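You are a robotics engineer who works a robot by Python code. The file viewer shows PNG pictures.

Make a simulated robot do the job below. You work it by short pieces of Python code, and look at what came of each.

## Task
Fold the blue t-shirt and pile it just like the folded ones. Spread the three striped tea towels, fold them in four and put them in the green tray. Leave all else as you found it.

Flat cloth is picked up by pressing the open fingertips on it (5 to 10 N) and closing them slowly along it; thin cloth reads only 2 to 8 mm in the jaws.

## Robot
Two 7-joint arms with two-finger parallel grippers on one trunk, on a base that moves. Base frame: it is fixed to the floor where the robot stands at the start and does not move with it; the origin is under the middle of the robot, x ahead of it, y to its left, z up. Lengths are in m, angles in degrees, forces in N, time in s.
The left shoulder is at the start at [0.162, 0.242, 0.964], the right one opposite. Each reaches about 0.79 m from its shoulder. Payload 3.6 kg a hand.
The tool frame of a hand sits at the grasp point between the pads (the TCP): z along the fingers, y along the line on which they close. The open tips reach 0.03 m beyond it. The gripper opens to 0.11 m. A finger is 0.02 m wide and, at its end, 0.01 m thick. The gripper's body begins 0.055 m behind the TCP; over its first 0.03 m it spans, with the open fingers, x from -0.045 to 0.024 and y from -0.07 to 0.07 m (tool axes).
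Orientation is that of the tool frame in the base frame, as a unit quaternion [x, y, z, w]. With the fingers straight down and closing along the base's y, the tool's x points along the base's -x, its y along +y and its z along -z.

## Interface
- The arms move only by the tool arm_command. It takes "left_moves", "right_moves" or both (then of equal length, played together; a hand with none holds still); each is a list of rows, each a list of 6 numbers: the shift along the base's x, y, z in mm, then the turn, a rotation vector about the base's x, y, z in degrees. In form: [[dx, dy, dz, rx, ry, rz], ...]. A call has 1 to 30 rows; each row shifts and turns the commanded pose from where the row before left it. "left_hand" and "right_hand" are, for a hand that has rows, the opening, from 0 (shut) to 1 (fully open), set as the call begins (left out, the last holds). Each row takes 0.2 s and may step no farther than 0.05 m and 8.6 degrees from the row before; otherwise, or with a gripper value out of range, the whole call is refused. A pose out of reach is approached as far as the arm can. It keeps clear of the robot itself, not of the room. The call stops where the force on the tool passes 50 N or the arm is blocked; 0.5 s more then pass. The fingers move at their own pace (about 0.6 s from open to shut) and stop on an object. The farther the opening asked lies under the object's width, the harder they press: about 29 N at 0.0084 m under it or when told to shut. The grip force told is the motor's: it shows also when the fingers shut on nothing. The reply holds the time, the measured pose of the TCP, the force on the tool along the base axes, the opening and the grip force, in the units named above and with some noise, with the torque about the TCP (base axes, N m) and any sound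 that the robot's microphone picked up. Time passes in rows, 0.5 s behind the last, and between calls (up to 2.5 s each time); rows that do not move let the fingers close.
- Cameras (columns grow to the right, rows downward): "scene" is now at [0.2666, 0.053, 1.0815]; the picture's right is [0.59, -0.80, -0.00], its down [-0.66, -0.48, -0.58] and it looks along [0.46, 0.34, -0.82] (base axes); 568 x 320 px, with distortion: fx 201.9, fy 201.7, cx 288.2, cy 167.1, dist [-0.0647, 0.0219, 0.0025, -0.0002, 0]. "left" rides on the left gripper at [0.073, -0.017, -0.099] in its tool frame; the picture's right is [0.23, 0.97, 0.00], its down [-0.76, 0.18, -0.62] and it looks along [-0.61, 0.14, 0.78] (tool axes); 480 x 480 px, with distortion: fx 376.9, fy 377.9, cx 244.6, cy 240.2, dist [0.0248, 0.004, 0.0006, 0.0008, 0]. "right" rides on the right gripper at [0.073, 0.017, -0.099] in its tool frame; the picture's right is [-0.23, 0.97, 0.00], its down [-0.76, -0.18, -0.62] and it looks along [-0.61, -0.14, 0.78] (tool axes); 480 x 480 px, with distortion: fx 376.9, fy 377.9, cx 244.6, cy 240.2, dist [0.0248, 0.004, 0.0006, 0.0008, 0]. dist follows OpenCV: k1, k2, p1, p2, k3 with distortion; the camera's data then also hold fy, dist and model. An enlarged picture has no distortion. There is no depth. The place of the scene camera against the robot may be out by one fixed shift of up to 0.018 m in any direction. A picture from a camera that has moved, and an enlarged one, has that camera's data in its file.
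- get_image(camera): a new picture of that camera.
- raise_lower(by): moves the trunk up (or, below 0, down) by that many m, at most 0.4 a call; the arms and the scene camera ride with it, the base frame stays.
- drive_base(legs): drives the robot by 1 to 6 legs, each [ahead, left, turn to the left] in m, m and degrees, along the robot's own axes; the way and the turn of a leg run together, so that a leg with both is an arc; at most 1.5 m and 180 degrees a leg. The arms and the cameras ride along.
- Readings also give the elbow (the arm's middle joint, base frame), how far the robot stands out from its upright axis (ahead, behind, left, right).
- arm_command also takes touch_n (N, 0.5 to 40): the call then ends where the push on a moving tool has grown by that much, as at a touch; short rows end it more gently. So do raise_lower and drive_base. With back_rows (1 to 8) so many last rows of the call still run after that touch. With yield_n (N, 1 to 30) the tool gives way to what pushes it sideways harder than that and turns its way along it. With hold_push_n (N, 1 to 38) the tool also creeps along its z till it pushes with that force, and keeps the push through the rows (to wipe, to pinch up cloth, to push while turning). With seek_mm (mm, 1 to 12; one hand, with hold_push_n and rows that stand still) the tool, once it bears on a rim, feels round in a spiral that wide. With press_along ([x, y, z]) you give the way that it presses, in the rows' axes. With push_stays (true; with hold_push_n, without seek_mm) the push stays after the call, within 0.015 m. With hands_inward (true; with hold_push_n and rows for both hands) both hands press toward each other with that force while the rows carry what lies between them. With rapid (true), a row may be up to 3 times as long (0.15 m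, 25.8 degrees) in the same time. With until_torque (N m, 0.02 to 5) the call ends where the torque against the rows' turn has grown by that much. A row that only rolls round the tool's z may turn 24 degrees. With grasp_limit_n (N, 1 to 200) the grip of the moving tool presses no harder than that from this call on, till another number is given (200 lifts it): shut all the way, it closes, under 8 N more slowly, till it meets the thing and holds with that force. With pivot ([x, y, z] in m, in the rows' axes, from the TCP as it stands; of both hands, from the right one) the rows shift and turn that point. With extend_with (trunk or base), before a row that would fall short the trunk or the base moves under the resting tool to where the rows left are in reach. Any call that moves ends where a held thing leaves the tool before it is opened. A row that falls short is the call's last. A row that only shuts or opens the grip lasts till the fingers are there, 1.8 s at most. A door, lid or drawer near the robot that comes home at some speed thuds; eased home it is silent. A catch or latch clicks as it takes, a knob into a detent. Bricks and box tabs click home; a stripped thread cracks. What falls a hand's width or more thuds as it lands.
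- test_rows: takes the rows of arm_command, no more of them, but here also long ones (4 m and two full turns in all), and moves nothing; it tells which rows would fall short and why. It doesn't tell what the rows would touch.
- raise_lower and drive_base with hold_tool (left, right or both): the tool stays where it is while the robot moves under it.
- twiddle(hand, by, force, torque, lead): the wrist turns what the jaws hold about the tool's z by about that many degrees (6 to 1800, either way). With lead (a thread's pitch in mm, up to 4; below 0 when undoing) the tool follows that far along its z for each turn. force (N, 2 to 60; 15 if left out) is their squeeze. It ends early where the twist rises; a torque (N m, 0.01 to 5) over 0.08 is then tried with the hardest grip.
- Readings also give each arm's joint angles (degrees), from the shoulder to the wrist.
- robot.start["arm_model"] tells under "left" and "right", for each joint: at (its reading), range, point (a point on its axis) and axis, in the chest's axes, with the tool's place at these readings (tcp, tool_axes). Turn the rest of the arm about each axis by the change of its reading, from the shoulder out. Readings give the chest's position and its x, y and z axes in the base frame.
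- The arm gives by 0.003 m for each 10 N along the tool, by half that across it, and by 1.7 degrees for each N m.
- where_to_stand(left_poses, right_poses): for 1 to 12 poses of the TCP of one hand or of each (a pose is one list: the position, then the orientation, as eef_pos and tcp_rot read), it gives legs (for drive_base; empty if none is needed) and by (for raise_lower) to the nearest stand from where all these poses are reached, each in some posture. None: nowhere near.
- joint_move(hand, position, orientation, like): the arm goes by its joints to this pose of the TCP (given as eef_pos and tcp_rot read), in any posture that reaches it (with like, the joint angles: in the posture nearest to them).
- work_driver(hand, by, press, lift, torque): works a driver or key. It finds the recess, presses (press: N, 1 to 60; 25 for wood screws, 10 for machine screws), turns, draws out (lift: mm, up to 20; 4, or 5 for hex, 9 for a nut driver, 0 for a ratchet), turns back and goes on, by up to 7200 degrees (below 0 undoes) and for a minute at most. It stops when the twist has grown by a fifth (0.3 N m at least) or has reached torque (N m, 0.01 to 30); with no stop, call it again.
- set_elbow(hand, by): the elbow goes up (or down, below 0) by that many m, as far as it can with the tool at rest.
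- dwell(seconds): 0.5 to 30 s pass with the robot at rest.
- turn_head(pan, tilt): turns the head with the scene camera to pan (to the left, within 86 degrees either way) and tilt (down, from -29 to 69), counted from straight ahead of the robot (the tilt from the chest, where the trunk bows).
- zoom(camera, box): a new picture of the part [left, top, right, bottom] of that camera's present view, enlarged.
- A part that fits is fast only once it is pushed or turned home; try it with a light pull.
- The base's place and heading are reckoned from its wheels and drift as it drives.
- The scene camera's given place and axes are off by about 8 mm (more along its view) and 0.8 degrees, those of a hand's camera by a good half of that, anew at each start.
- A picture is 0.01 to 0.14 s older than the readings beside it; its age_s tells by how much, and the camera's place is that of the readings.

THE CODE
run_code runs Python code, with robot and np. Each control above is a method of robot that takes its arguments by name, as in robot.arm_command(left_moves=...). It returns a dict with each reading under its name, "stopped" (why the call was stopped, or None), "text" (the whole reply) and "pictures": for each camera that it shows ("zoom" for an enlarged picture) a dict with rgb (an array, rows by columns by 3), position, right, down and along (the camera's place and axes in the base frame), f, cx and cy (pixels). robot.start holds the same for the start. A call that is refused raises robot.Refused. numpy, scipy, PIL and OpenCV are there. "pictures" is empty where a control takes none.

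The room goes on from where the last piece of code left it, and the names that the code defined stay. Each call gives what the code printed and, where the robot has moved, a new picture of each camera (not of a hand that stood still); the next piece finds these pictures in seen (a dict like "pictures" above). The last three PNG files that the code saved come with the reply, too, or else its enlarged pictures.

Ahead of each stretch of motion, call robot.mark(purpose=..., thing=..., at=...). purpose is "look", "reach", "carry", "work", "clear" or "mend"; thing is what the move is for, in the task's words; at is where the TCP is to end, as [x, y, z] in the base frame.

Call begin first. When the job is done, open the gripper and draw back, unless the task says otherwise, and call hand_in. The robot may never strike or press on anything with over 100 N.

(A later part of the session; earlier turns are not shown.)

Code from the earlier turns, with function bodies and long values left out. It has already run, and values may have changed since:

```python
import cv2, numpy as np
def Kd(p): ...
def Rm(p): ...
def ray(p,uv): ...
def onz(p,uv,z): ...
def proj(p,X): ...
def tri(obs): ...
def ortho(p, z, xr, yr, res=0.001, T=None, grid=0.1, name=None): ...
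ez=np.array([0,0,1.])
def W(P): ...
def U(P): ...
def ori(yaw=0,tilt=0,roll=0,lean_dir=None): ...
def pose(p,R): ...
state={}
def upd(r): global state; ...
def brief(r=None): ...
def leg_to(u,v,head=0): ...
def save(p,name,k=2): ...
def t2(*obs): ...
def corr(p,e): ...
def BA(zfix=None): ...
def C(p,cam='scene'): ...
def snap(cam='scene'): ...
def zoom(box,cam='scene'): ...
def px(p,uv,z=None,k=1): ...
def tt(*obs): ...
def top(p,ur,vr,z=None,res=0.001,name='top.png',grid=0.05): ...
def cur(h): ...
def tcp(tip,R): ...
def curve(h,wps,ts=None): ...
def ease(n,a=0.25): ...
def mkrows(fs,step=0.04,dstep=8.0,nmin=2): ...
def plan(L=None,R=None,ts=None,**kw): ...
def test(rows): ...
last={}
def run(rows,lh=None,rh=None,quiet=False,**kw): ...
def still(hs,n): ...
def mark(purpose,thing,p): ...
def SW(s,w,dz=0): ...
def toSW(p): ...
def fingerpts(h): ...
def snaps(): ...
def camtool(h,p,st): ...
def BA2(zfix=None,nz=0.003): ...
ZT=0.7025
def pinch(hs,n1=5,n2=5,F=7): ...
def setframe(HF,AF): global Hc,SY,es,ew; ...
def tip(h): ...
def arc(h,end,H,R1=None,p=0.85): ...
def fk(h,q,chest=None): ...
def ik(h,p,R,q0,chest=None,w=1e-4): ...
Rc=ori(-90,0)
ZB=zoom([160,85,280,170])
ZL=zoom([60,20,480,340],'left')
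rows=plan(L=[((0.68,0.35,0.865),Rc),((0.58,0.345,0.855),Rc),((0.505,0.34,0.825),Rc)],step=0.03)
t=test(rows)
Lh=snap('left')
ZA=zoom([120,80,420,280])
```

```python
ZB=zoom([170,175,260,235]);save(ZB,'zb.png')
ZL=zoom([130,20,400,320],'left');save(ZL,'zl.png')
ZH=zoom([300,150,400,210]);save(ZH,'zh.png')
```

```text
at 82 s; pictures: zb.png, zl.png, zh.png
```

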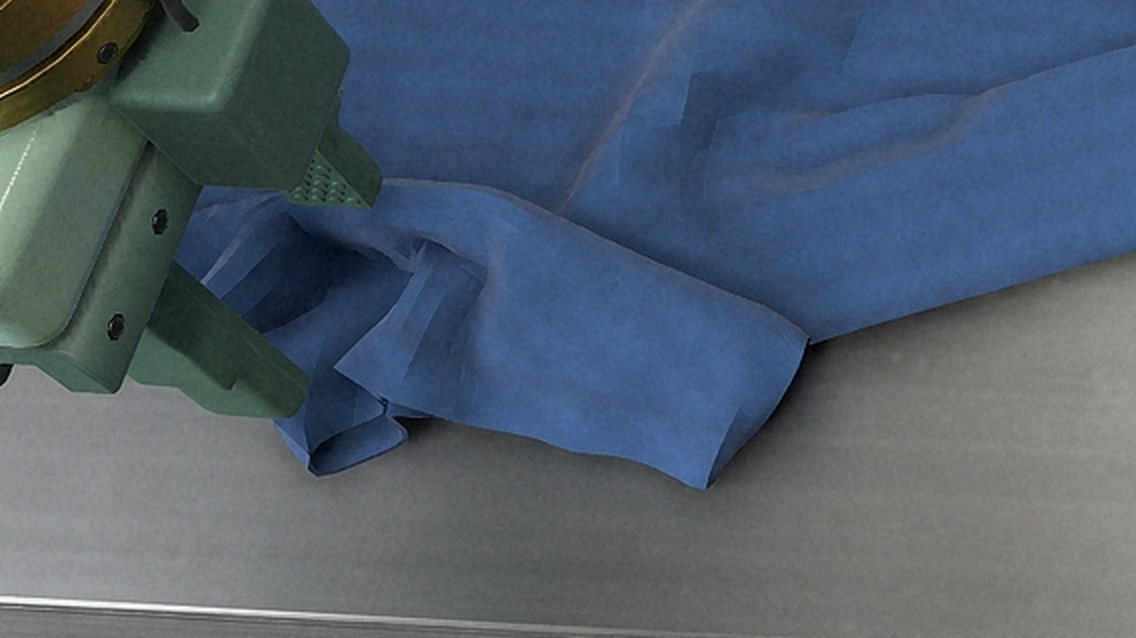

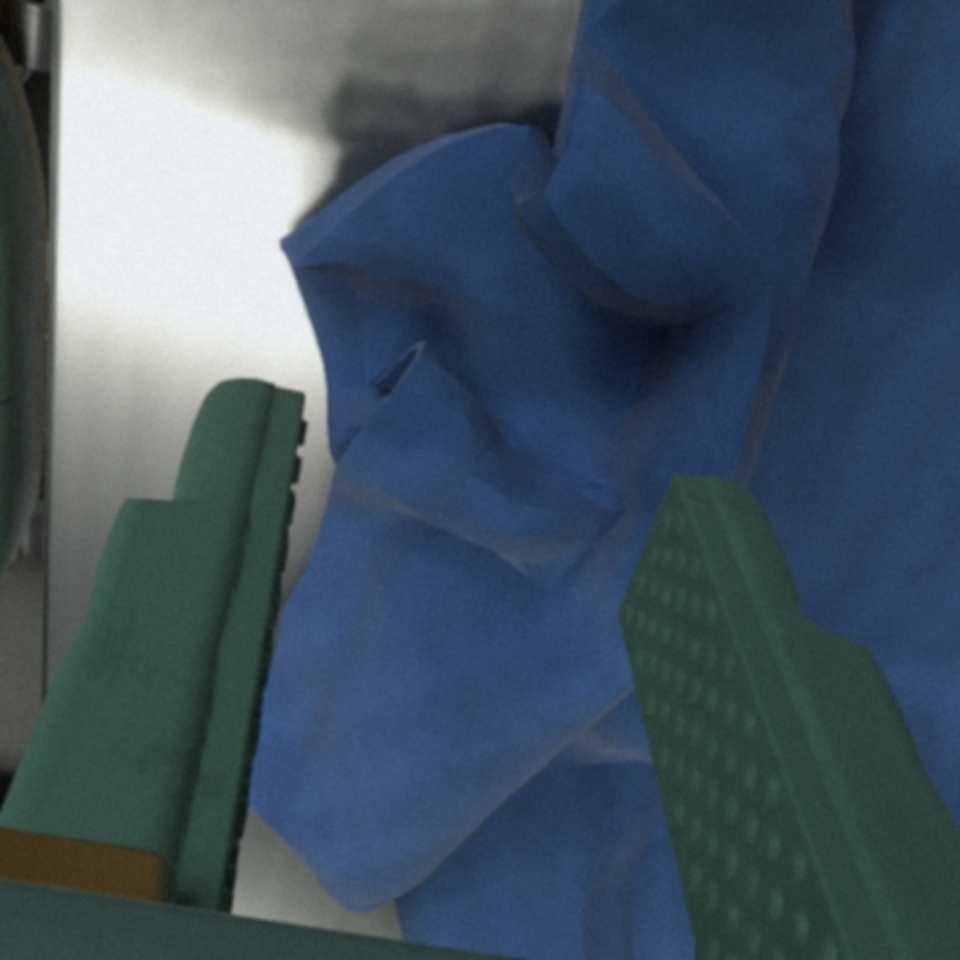

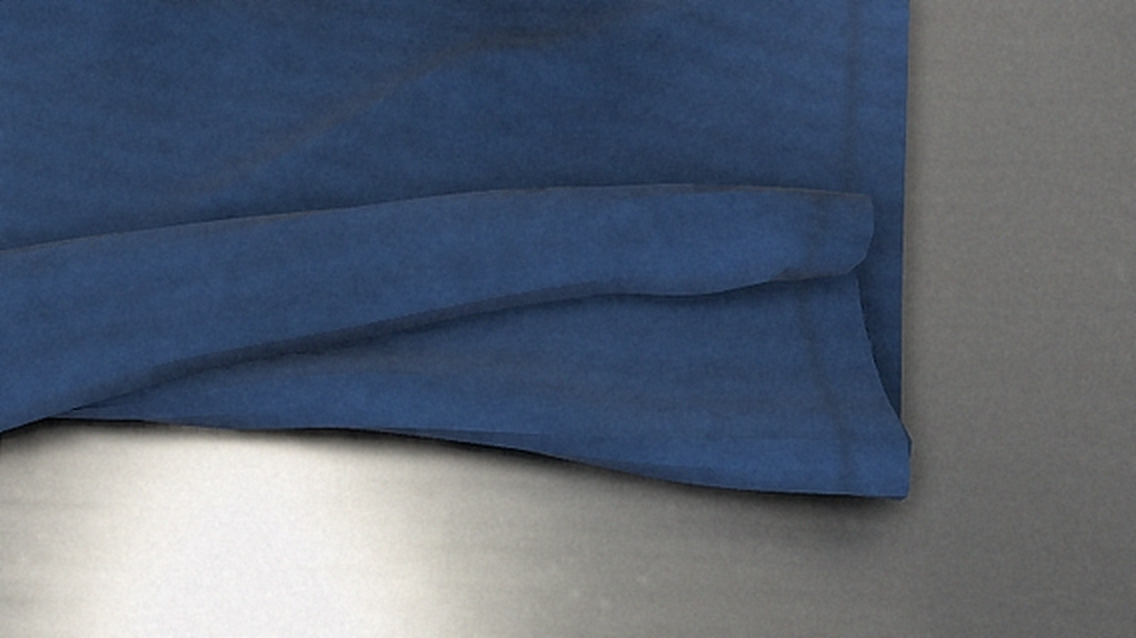

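```python
print('tip',tt((ZL,(283,243),2),(ZB,(313,473),2)))
print('open end',tt((ZL,(530,127),2),(ZB,(405,437),2)))
print('hump',tt((ZL,(515,205),2),(ZB,(336,367),2)))
print(px(ZL,[(335,455),(425,345),(620,505)],ZT+0.01,2))
print(px(ZH,[(855,272),(872,197),(700,294),(700,185),(908,497),(908,100)],ZT+0.012,2))
```

```text
tip (array([0.4873, 0.3453, 0.7029]), array([0.0005, 0.0005]))
open end (array([0.5217, 0.3557, 0.6396]), array([0.0044, 0.0044]))
hump (array([0.5187, 0.3544, 0.6915]), array([0.0009, 0.0009]))
[[0.5002 0.3198 0.7125]
 [0.5094 0.3389 0.7125]
 [0.5437 0.321  0.7125]]
[[ 0.6404 -0.1506  0.7145]
 [ 0.665  -0.1597  0.7145]
 [ 0.6311 -0.108   0.7145]
 [ 0.6662 -0.113   0.7145]
 [ 0.5745 -0.1518  0.7145]
 [ 0.6986 -0.1761  0.7145]]
at 82 s; pictures: none, as the robot has not moved
```

```python
gL=np.array([0.507,0.344,ZT]);Rr=ori(-90,0)
pr,Rp=cur('right')
rows=plan(L=[(gL+0.06*ez,Rc),(gL+0.034*ez,Rc)],R=[(pr+np.array([-0.01,-0.005,0.03]),Rp),((0.69,-0.12,0.785),ori(-78,0)),((0.652,-0.138,0.77),Rr)],step=0.03);t=test(rows)
mark('mend','blue t-shirt',gL+0.03*ez)
run(rows,lh=0.03/0.11,rh=0.046/0.11,quiet=True)
pinch(['left'],4,4)
snaps();ZH=zoom([300,150,400,210]);save(ZH,'zh.png')
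```

```text
7 rows: every row is in reach
["left joints allow a turn about the tool's z of: [170.0, -160.0]", "right joints allow a turn about the tool's z of: [250.0, -120.0]"]
["left joints allow a turn about the tool's z of: [170.0, -160.0]"]
push [([0.0, 1.0, 6.3], 0.7377)]
["left joints allow a turn about the tool's z of: [170.0, -160.0]"]
t 87.2 stopped=None
 l tcp [0.5084 0.3432 0.7372] tip [0.5084 0.3434 0.7072] z [ 0.    0.01 -1.  ] y [1. 0. 0.] F [0.6 0.4 7.2] gap 0.0029 gf 28.8
    q [88.3, 64.3, -107.3, 128.0, 87.8, -83.5, 3.4] elbow [0.389 0.583 1.037]
 r tcp [ 0.6528 -0.1393  0.7653] tip [ 0.6528 -0.1391  0.7353] z [-0.    0.01 -1.  ] y [ 1.    0.01 -0.  ] F [ 0.1  0.2 -0.2] gap 0.0460 gf 0.0
    q [99.8, 41.3, -108.6, 98.4, -119.9, 81.8, -55.0] elbow [ 0.49  -0.355  1.061]
 base uv [0.1303 0.0709] head 0.0 trunk [-0.206, 0.557] chest [0.219 0.071 1.093]
at 87 s; pictures: scene, right, left, zh.png
```

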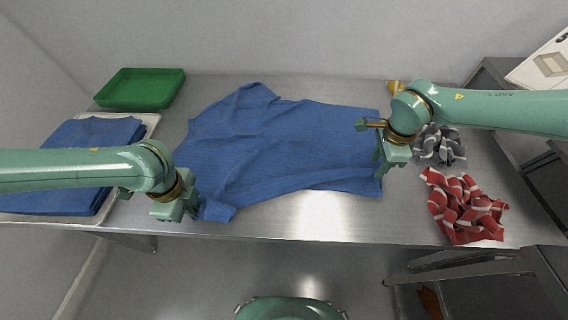

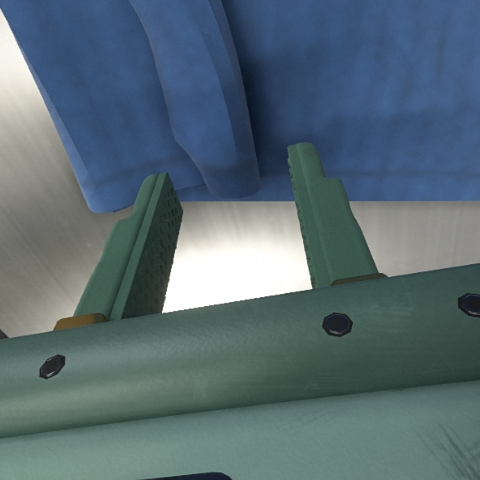

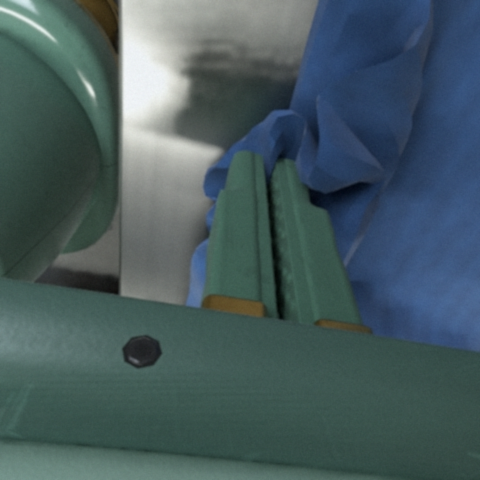

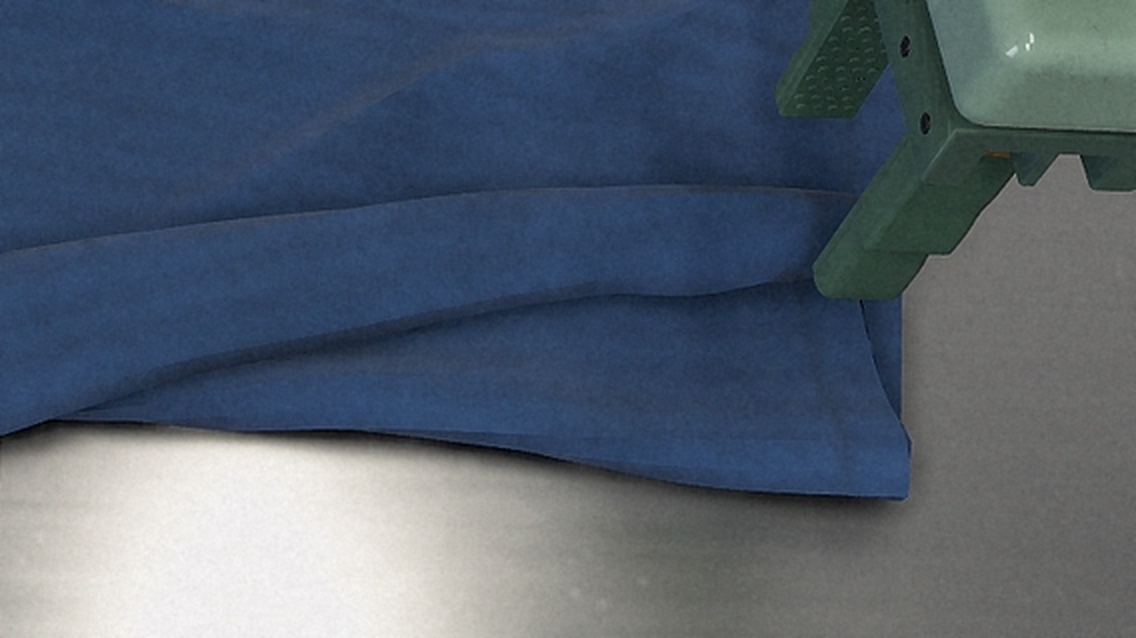

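```python
print(px(last['right'],[(205,190),(260,190),(175,135),(250,125),(232,198)],ZT+0.014))
gR=np.array([0.650,-0.140,0.7105])
mark('mend','blue t-shirt',gR+0.03*ez)
run(plan(R=[(gR+0.03*ez,Rr)],step=0.012),quiet=True)
run(still(['right'],4),rh=0,grasp_limit_n=25,quiet=True);print(state['right_finger_gap'],state['right_ft_force'])
if state['right_finger_gap']>0.001:
    run(plan(R=[(gR+np.array([-0.01,0,0.055]),Rr),(gR+np.array([-0.055,-0.003,0.085]),Rr)],step=0.02))
snaps();ZA=zoom([120,80,420,280]);save(ZA,'za.png')
```

```text
[[ 0.6365 -0.1509  0.7165]
 [ 0.6612 -0.1563  0.7165]
 [ 0.6317 -0.1229  0.7165]
 [ 0.663  -0.1254  0.7165]
 [ 0.6476 -0.1578  0.7165]]
["right joints allow a turn about the tool's z of: [250.0, -120.0]"]
["right joints allow a turn about the tool's z of: [250.0, -120.0]"]
0.0036 [0.1, 0.2, -0.1]
["right joints allow a turn about the tool's z of: [250.0, -130.0]"]
t 92.0 stopped=None
 l tcp [0.5084 0.3431 0.7373] tip [0.5084 0.3433 0.7073] z [ 0.    0.01 -1.  ] y [1. 0. 0.] F [0.8 0.6 6.9] gap 0.0029 gf 29.2
    q [88.3, 64.3, -107.3, 128.0, 87.8, -83.5, 3.4] elbow [0.389 0.583 1.037]
 r tcp [ 0.595  -0.143   0.7951] tip [ 0.595  -0.1429  0.7651] z [ 0.  0. -1.] y [ 1. -0.  0.] F [ 0.1  0.3 -0.2] gap 0.0036 gf 29.1
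    q [103.6, 48.4, -109.3, 114.9, -123.9, 85.9, -46.9] elbow [ 0.466 -0.385  1.077]
 base uv [0.1303 0.0709] head 0.0 trunk [-0.206, 0.557] chest [0.218 0.071 1.093]
at 92 s; pictures: scene, right, za.png
```

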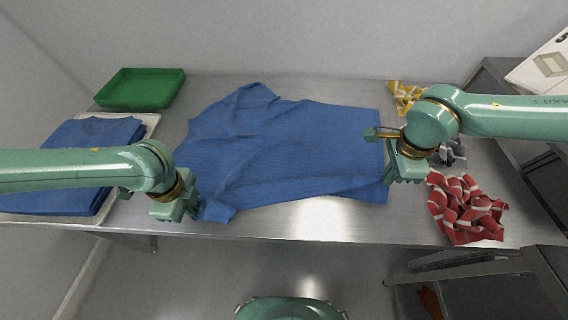

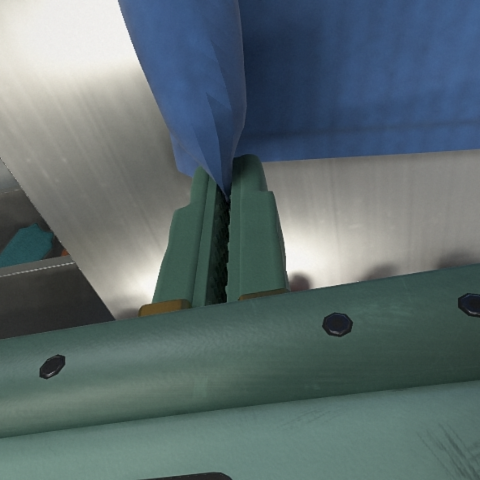

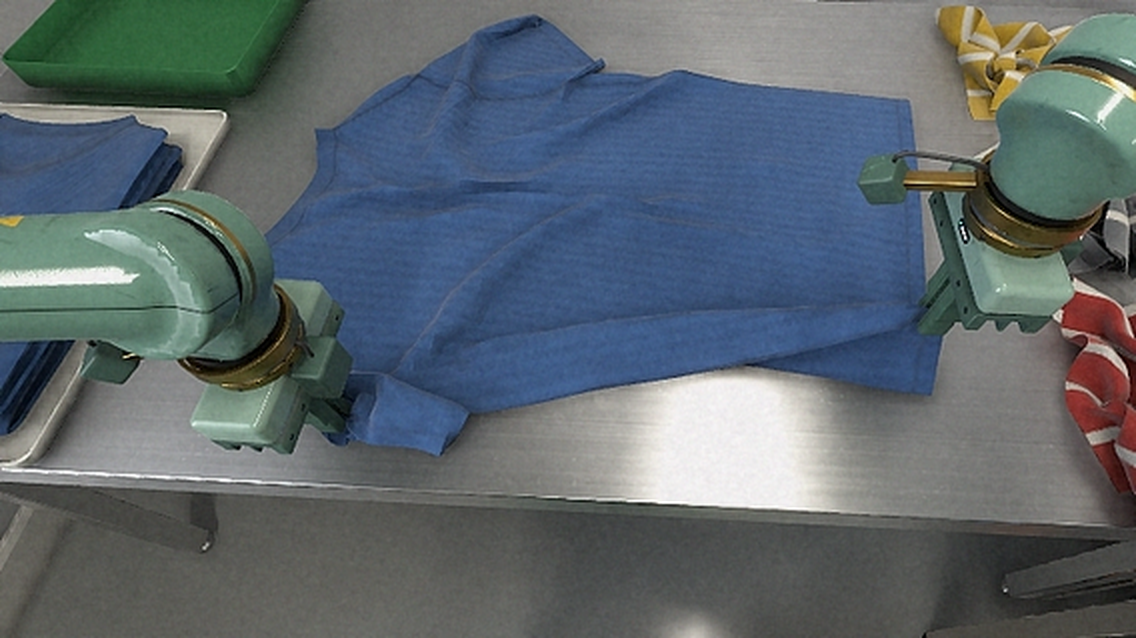

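```python
rows=plan(L=[((0.495,0.346,0.752),Rc),((0.472,0.35,0.754),Rc)],R=[((0.612,-0.163,0.775),Rr)],step=0.015);t=test(rows)
mark('mend','blue t-shirt',(0.32,0.35,0.754))
run(rows,quiet=True)
r=upd(robot.drive_base(legs=[[-0.15,0,0]]));brief()
ZA=zoom([140,45,430,240]);_=top(ZA,(0.3,1.15),(-0.3,0.6),name='top.png');save(ZA,'za.png')
```

```text
4 rows: every row is in reach
["left joints allow a turn about the tool's z of: [170.0, -160.0]", "right joints allow a turn about the tool's z of: [250.0, -130.0]"]
t 94.9 stopped=None
 l tcp [0.323  0.3504 0.7524] tip [0.3229 0.3503 0.7224] z [-0. -0. -1.] y [ 1. -0. -0.] F [ 0.1 -0.3  0.1] gap 0.0029 gf 29.2
    q [88.3, 70.5, -107.9, 136.1, 86.7, -85.4, 5.7] elbow [0.212 0.598 1.045]
 r tcp [ 0.4632 -0.1633  0.7756] tip [ 0.4632 -0.1633  0.7456] z [ 0. -0. -1.] y [ 1. -0.  0.] F [-0.2  0.4 -0.2] gap 0.0036 gf 29.0
    q [101.5, 49.1, -110.0, 109.7, -123.4, 83.0, -51.3] elbow [ 0.313 -0.388  1.069]
 base uv [-0.0167  0.0735] head 0.0 trunk [-0.207, 0.556] chest [0.07  0.072 1.093]
at 95 s; pictures: scene, right, left, top.png, za.png
```

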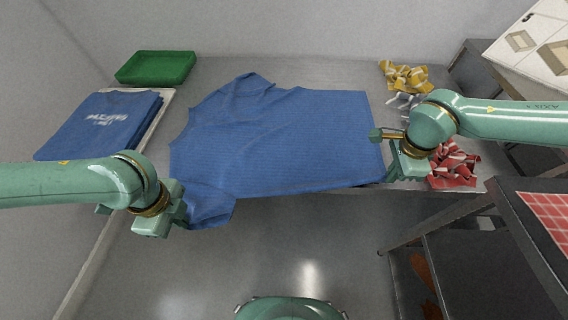

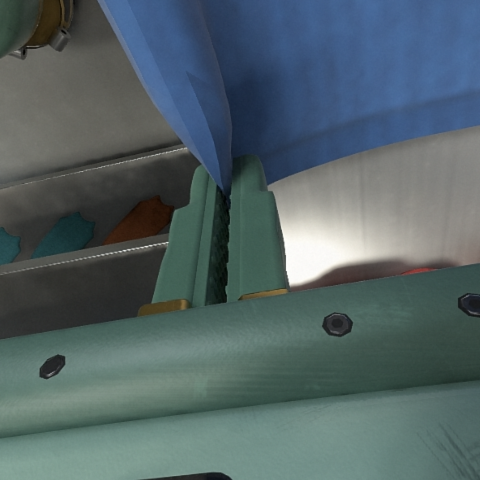

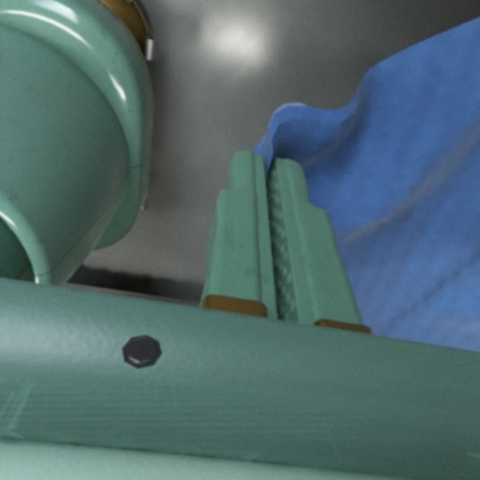

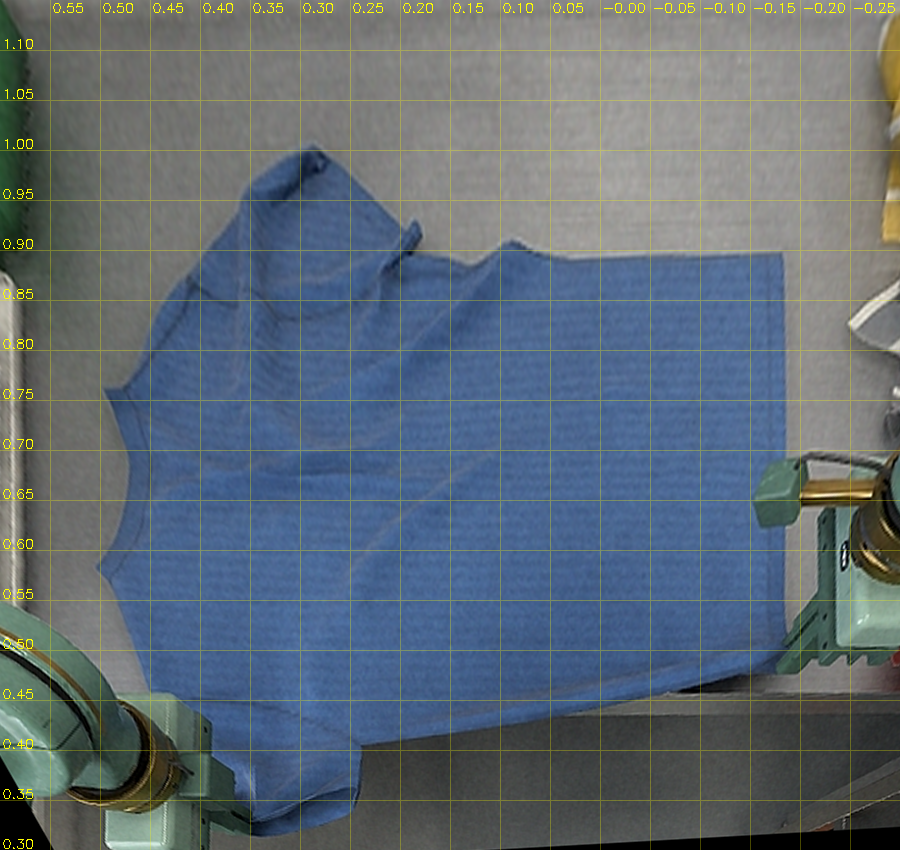

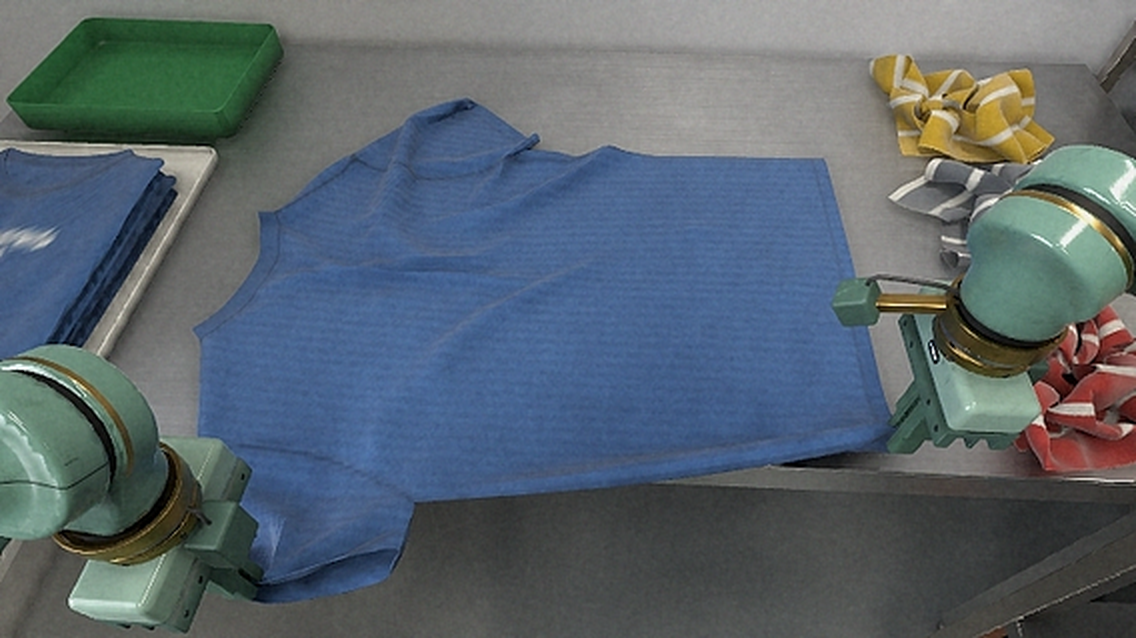

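```python
Hc=np.array([0.649,-0.185,ZT]);SY=-0.8;ew=np.array([np.cos(np.radians(SY)),np.sin(np.radians(SY)),0]);es=np.array([-ew[1],ew[0],0])
sL,wL=toSW(tip('left'));sR,wR=toSW(tip('right'));print(sL,wL,sR,wR)
OL=0.0045
rows=plan(L=[(SW(sL,-0.315,0.03+OL+0.07),Rc),(SW(sL,-0.245,0.03+OL+0.135),Rc)],R=[(SW(sR,-0.184,0.03+0.034),Rr)],step=0.03);t=test(rows)
if 'short' not in t:
    mark('work','blue t-shirt',SW(sL,0.045,0.055))
    run(rows,quiet=True)
    r=upd(robot.drive_base(legs=[[0.08,0,0]]));brief()
    rows=plan(L=[(SW(sL,-0.07,0.03+OL+0.125),Rc),(SW(sL,0.01,0.03+OL+0.07),Rc),(SW(sL,0.042,0.03+OL+0.025),Rc)],R=[(SW(sR,-0.098,0.03+0.018),Rr)],step=0.03)
    t=test(rows)
    if 'short' not in t: run(rows)
    ZA=zoom([140,60,440,280]);_=top(ZA,(0.38,1.15),(-0.3,0.6),name='top.png');save(ZA,'za.png')
```

```text
0.5307234259554848 -0.33354650580169426 0.01908965298935499 -0.18609244129313374
7 rows: every row is in reach
["left joints allow a turn about the tool's z of: [180.0, -180.0]", "right joints allow a turn about the tool's z of: [250.0, -130.0]"]
t 99.0 stopped=None
 l tcp [0.4903 0.3488 0.8713] tip [0.4902 0.3487 0.8413] z [-0. -0. -1.] y [ 1. -0. -0.] F [ 0.1 -0.2  0. ] gap 0.0029 gf 29.3
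    q [106.1, 65.6, -97.9, 126.3, 118.7, -101.9, 2.4] elbow [0.323 0.586 1.09 ]
 r tcp [ 0.5444 -0.1637  0.766 ] tip [ 0.5444 -0.1638  0.736 ] z [-0. -0. -1.] y [ 1. -0. -0.] F [ 0.2  0.5 -0.2] gap 0.0036 gf 28.6
    q [100.4, 48.7, -110.1, 108.5, -123.6, 82.0, -51.3] elbow [ 0.394 -0.387  1.064]
 base uv [0.0621 0.071 ] head -0.1 trunk [-0.207, 0.557] chest [0.15  0.071 1.093]
11 rows: every row is in reach
["left joints allow a turn about the tool's z of: [140.0, -220.0]", "right joints allow a turn about the tool's z of: [250.0, -130.0]"]
t 102.4 stopped=None
 l tcp [0.6981 0.3449 0.7621] tip [0.698  0.3448 0.7321] z [-0. -0. -1.] y [ 1. -0. -0.] F [-0.3 -0.1  0.1] gap 0.0029 gf 28.7
    q [90.0, 32.4, -90.6, 60.6, 110.8, -91.9, -33.6] elbow [0.439 0.456 1.02 ]
 r tcp [ 0.5507 -0.1649  0.7514] tip [ 0.5506 -0.1649  0.7214] z [-0. -0. -1.] y [ 1. -0. -0.] F [-0.1  0.1 -0.1] gap 0.0036 gf 29.1
    q [98.4, 47.4, -110.1, 105.5, -123.8, 80.2, -51.9] elbow [ 0.397 -0.382  1.056]
 base uv [0.0618 0.071 ] head -0.1 trunk [-0.207, 0.557] chest [0.149 0.071 1.093]
at 102 s; pictures: scene, right, left, top.png, za.png
```

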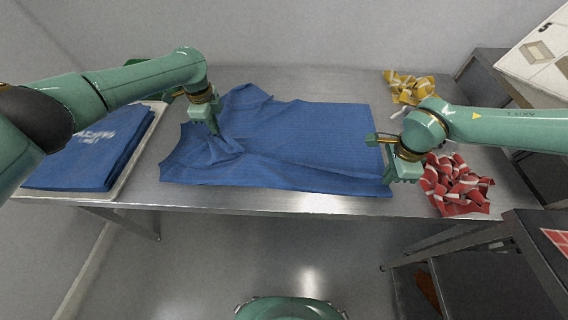

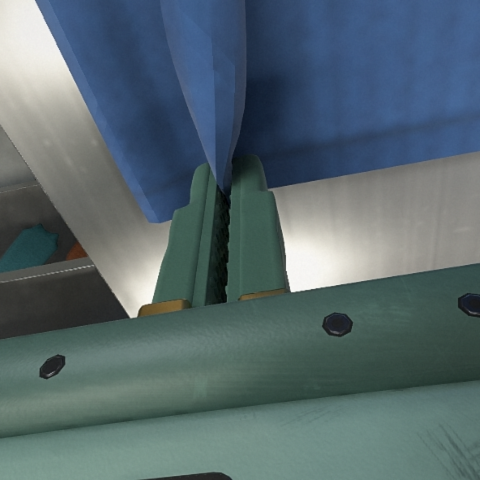

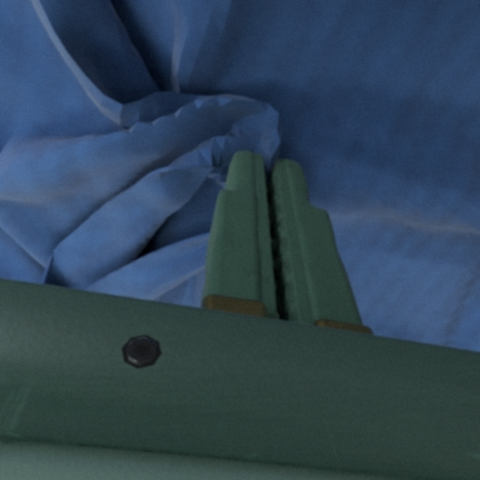

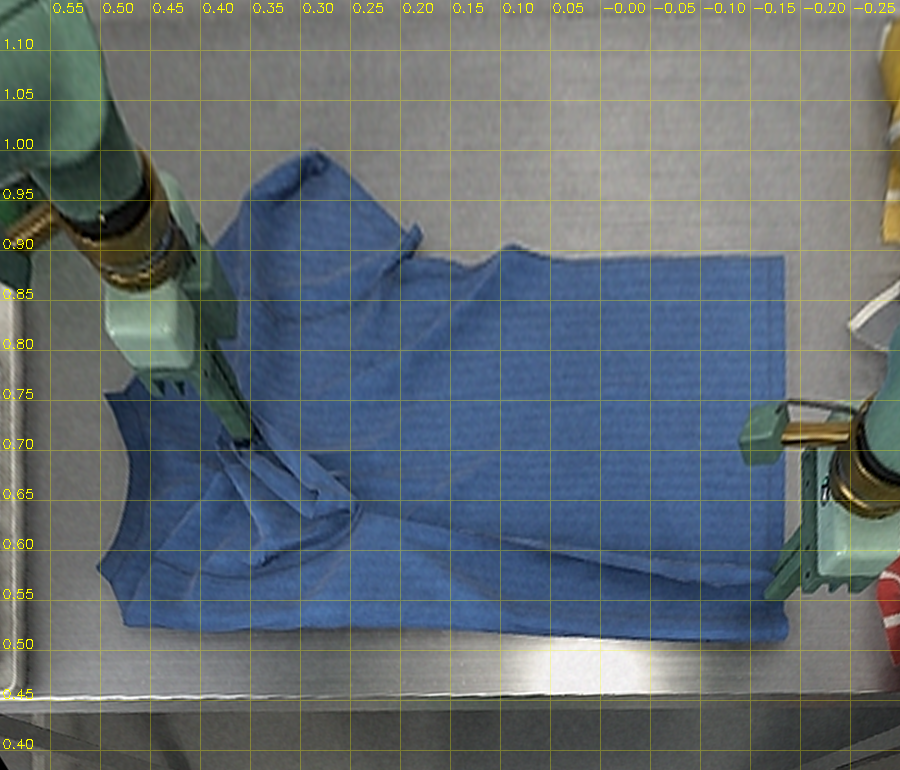

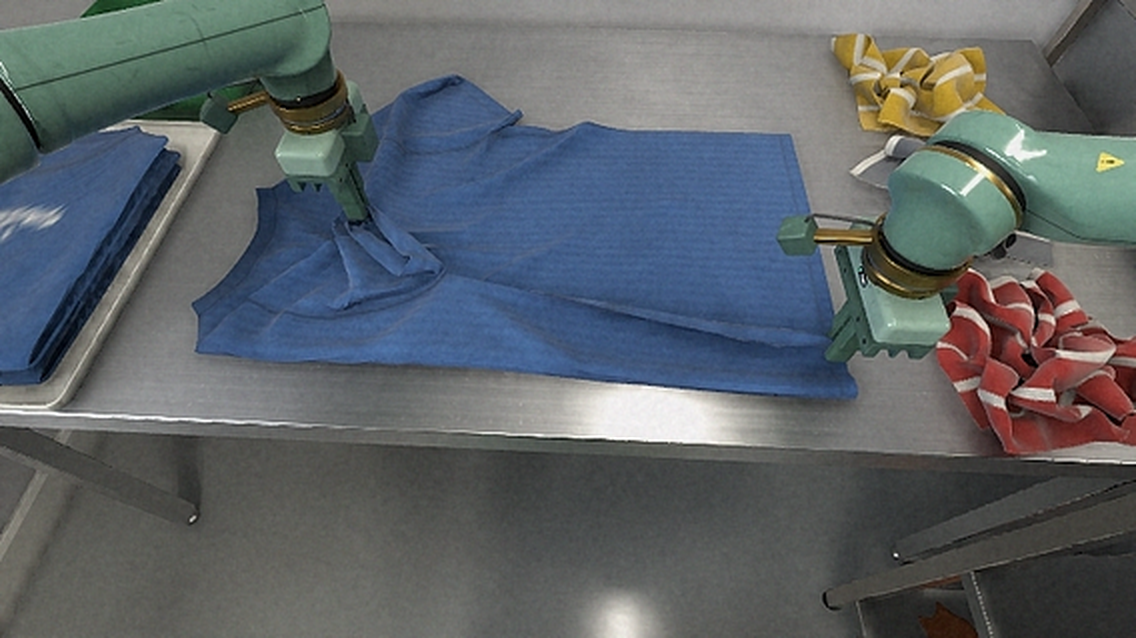

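```python
ZB=zoom([160,115,270,195]);save(ZB,'zb.png')
```

```text
at 103 s; pictures: zb.png
```

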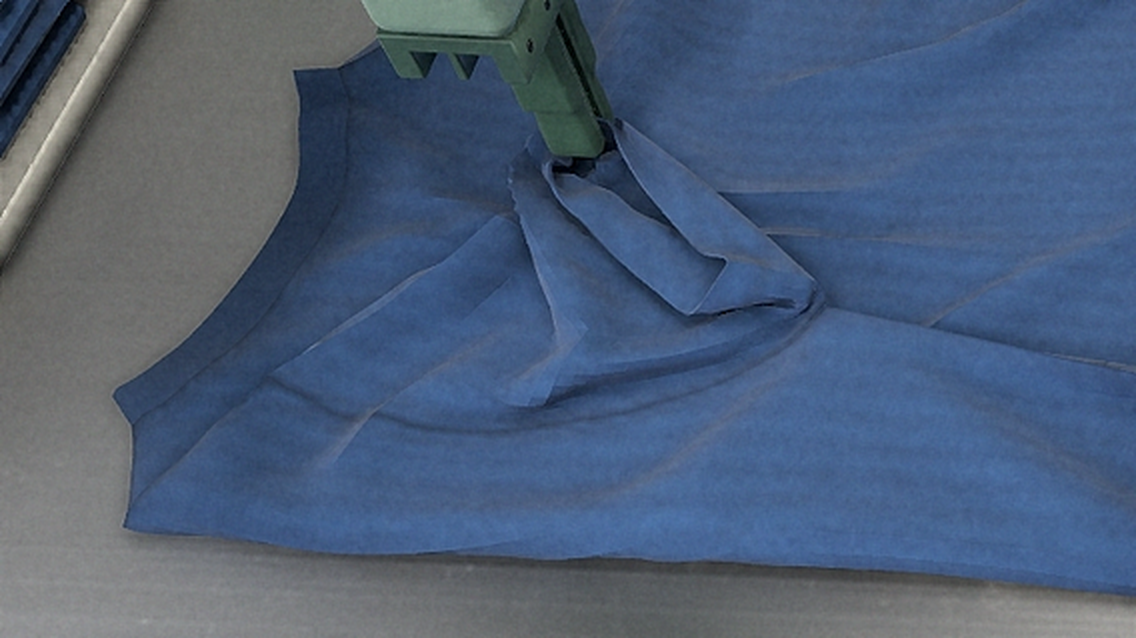

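```python
mark('clear','blue t-shirt',SW(sL,0.07,0.13))
run(still(['left','right'],2),lh=0.25,rh=0.3,quiet=True)
ZH=zoom([320,150,420,210]);save(ZH,'zh.png')
rows=plan(L=[(SW(sL,0.05,0.03+OL+0.02),Rc),(SW(sL,0.075,0.03+OL+0.025),Rc),(SW(sL,0.08,0.03+OL+0.08),Rc)],
          R=[(SW(sR,-0.092,0.03+0.0115),Rr),(SW(sR,-0.035,0.03+0.0115),Rr),(SW(sR,0.0,0.03+0.06),Rr)],step=0.015)
t=test(rows)
if 'short' not in t: run(rows)
ZA=zoom([140,60,440,280]);_=top(ZA,(0.38,1.15),(-0.3,0.6),name='top.png');save(ZA,'za.png')
```

```text
["left joints allow a turn about the tool's z of: [140.0, -220.0]", "right joints allow a turn about the tool's z of: [250.0, -130.0]"]
12 rows: every row is in reach
["left joints allow a turn about the tool's z of: [130.0, -220.0]", "right joints allow a turn about the tool's z of: [260.0, -100.0]"]
t 106.1 stopped=None
 l tcp [0.7367 0.345  0.8167] tip [0.7367 0.3452 0.7867] z [ 0.    0.01 -1.  ] y [ 1. -0.  0.] F [0. 0. 0.] gap 0.0278 gf 0.1
    q [95.7, 25.3, -89.5, 46.3, 116.8, -99.3, -38.3] elbow [0.459 0.42  1.046]
 r tcp [ 0.6491 -0.1662  0.7923] tip [ 0.6491 -0.166   0.7623] z [-0.    0.01 -1.  ] y [ 1. -0. -0.] F [ 0.   0.1 -0.2] gap 0.0328 gf 0.0
    q [102.2, 37.3, -106.9, 81.5, -113.2, 85.1, -70.5] elbow [ 0.432 -0.338  1.072]
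 base uv [0.0618 0.071 ] head -0.1 trunk [-0.207, 0.557] chest [0.149 0.071 1.094]
at 106 s; pictures: scene, right, left, zh.png, top.png, za.png
```

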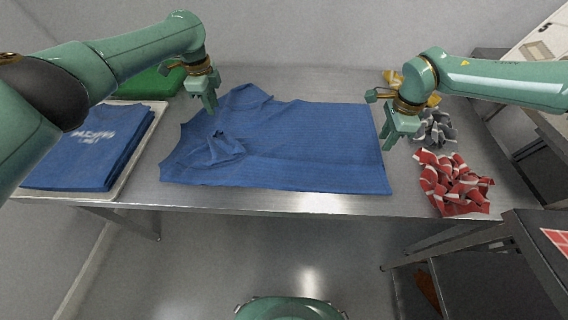

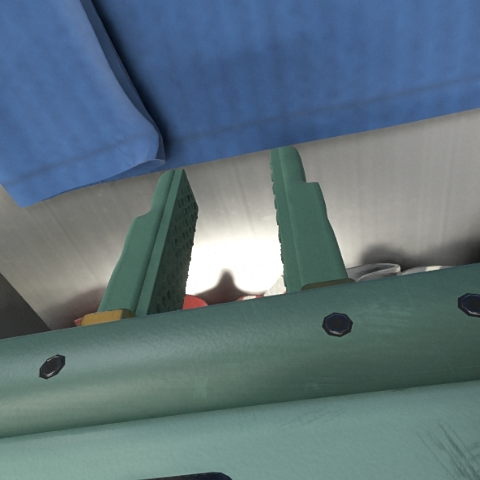

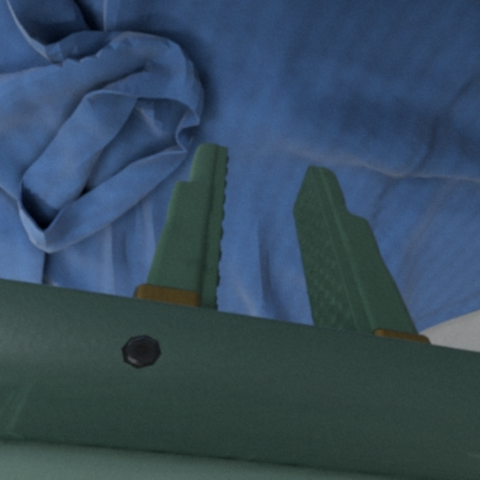

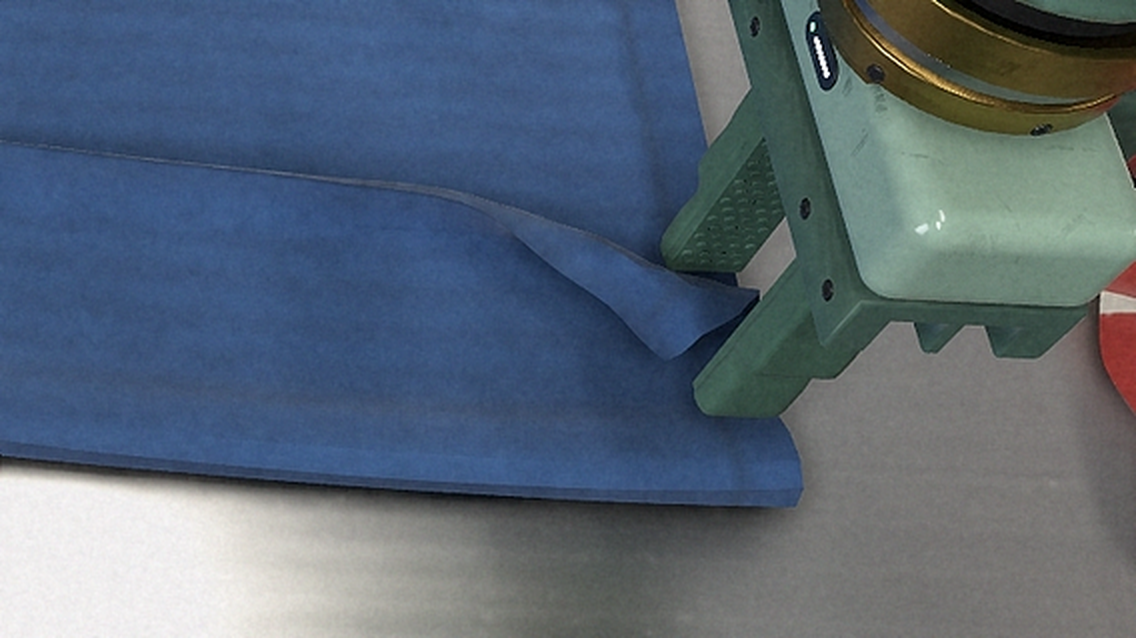

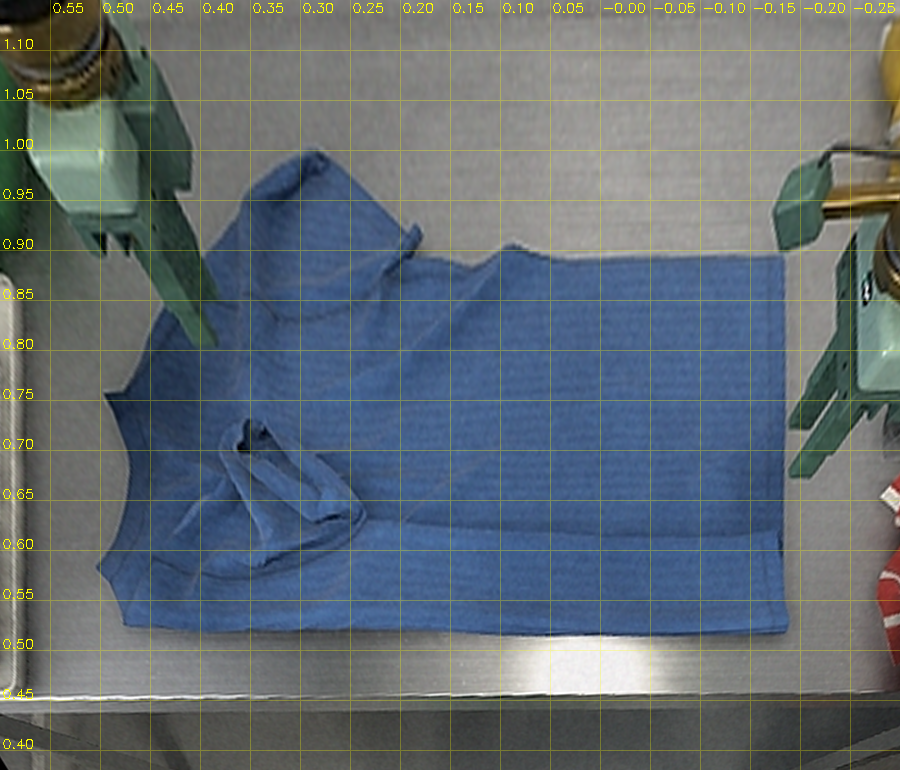

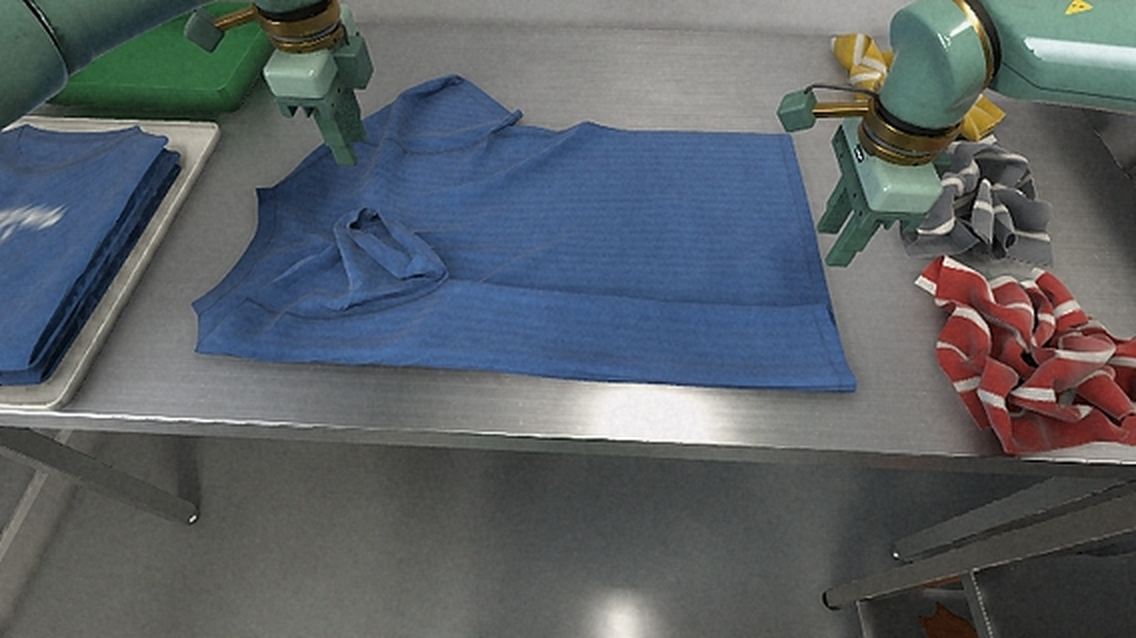

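```python
mark('reach','blue t-shirt',(0.95,0.345,0.815))
r=upd(robot.raise_lower(by=-0.085,hold_tool='both'));brief()
r=upd(robot.drive_base(legs=[leg_to(0.272,0.07)]));brief();print(r['text'].split('\n')[-1])
snaps();ZA=zoom([100,80,470,320]);_=top(ZA,(0.45,1.15),(-0.3,0.6),name='top.png');save(ZA,'za.png')
```

```text
t 108.1 stopped=None
 l tcp [0.7361 0.3442 0.8174] tip [0.7361 0.3444 0.7874] z [ 0.  0. -1.] y [ 1. -0.  0.] F [-0.3  0.1  0.2] gap 0.0278 gf 0.0
    q [111.4, 35.8, -90.3, 67.7, 126.0, -110.2, -22.4] elbow [0.475 0.472 1.005]
 r tcp [ 0.6496 -0.166   0.7929] tip [ 0.6496 -0.1658  0.7629] z [-0.    0.01 -1.  ] y [ 1. -0. -0.] F [ 0.1  0.1 -0.3] gap 0.0328 gf 0.1
    q [119.1, 44.3, -105.3, 96.2, -113.5, 95.7, -68.3] elbow [ 0.446 -0.369  1.03 ]
 base uv [0.0618 0.071 ] head -0.1 trunk [-0.122, 0.642] chest [0.187 0.071 1.008]
t 112.7 stopped=None
 l tcp [0.9398 0.3482 0.8168] tip [0.9398 0.3483 0.7868] z [ 0.  0. -1.] y [1.   0.01 0.  ] F [0.  0.  0.3] gap 0.0278 gf 0.1
    q [111.3, 35.8, -90.3, 67.7, 126.0, -110.2, -22.5] elbow [0.678 0.474 1.005]
 r tcp [ 0.856  -0.163   0.7925] tip [ 0.8559 -0.1628  0.7625] z [-0.    0.01 -1.  ] y [ 1.  0. -0.] F [-0.1  0.1 -0.2] gap 0.0328 gf 0.0
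    q [119.0, 44.3, -105.3, 96.2, -113.5, 95.7, -68.3] elbow [ 0.655 -0.366  1.03 ]
 base uv [0.2639 0.0684] head 0.2 trunk [-0.121, 0.642] chest [0.392 0.072 1.008]
head pan, tilt: [3.0, 57.1]
at 113 s; pictures: scene, right, left, top.png, za.png
```

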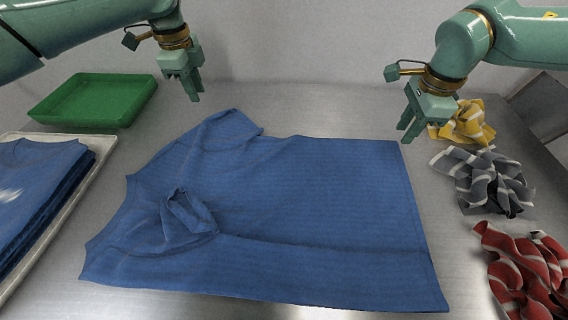

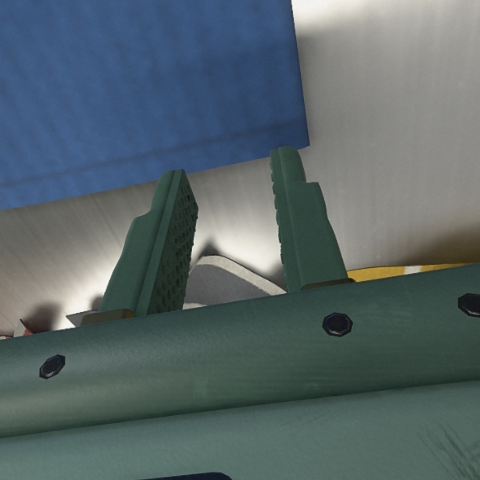

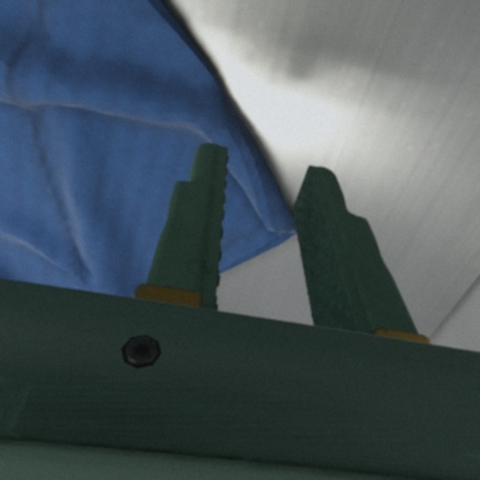

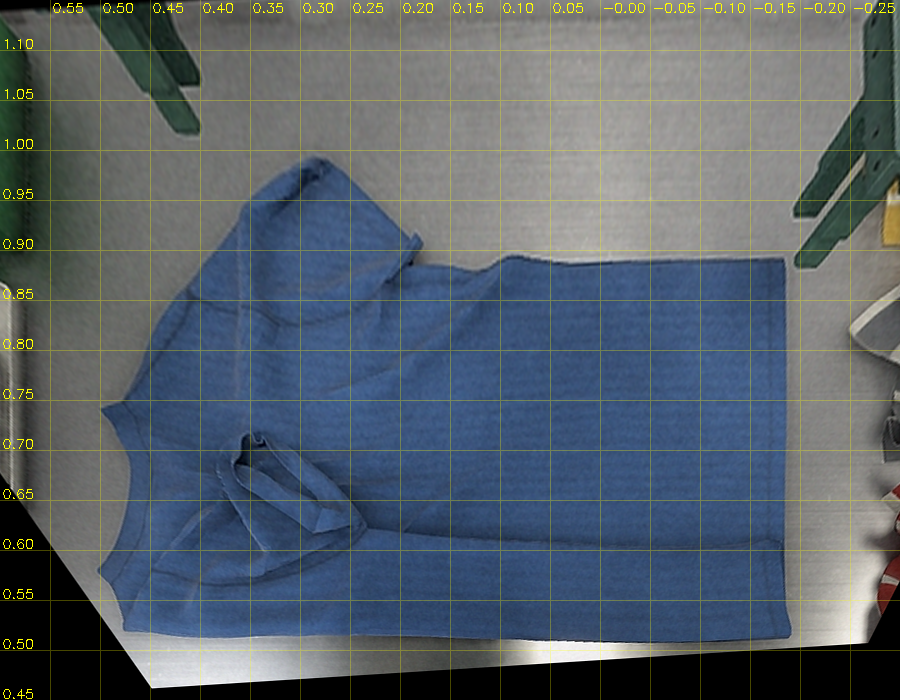

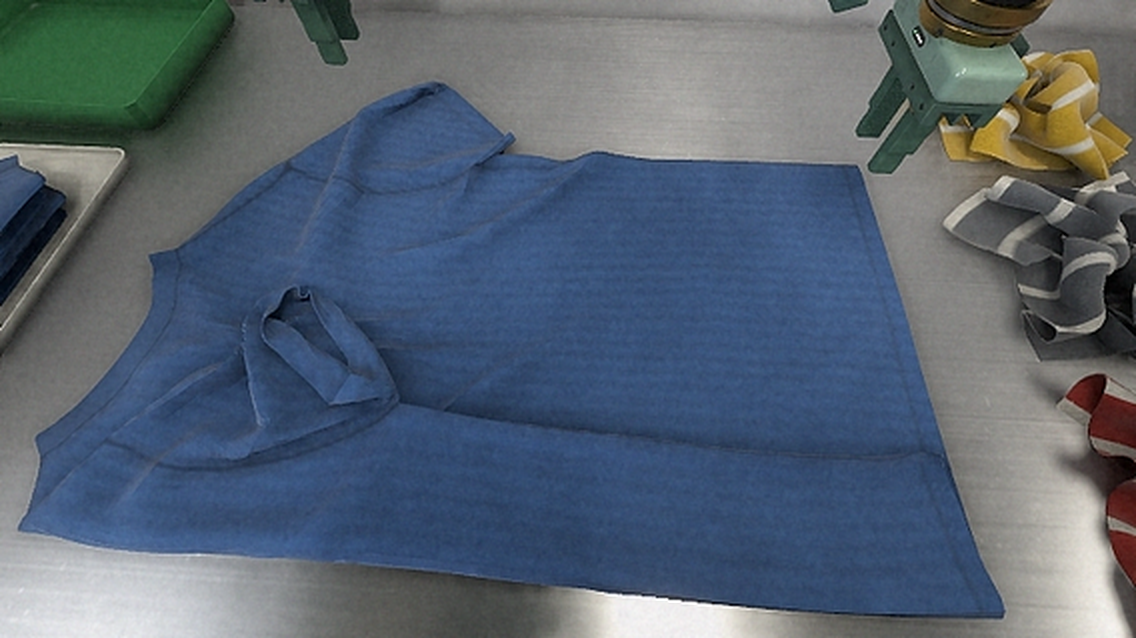

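```python
ZB=zoom([180,95,280,155]);save(ZB,'zb.png')
print('corner',px(last['right'],(310,146)),px(ZA,(858,165),None,2))
print('tip',tt((last['left'],(293,232),1),(ZA,(441,83),2)))
print(px(last['left'],[(293,232),(255,145),(222,272)],ZT+0.005))
```

```text
corner [ 0.8921 -0.1836  0.7025] [ 0.8919 -0.1846  0.7025]
tip (array([0.9837, 0.274 , 0.7077]), array([0.0008, 0.0008]))
[[0.9831 0.2746 0.7075]
 [0.9438 0.3277 0.7075]
 [0.9441 0.2292 0.7075]]
at 113 s; pictures: zb.png
```

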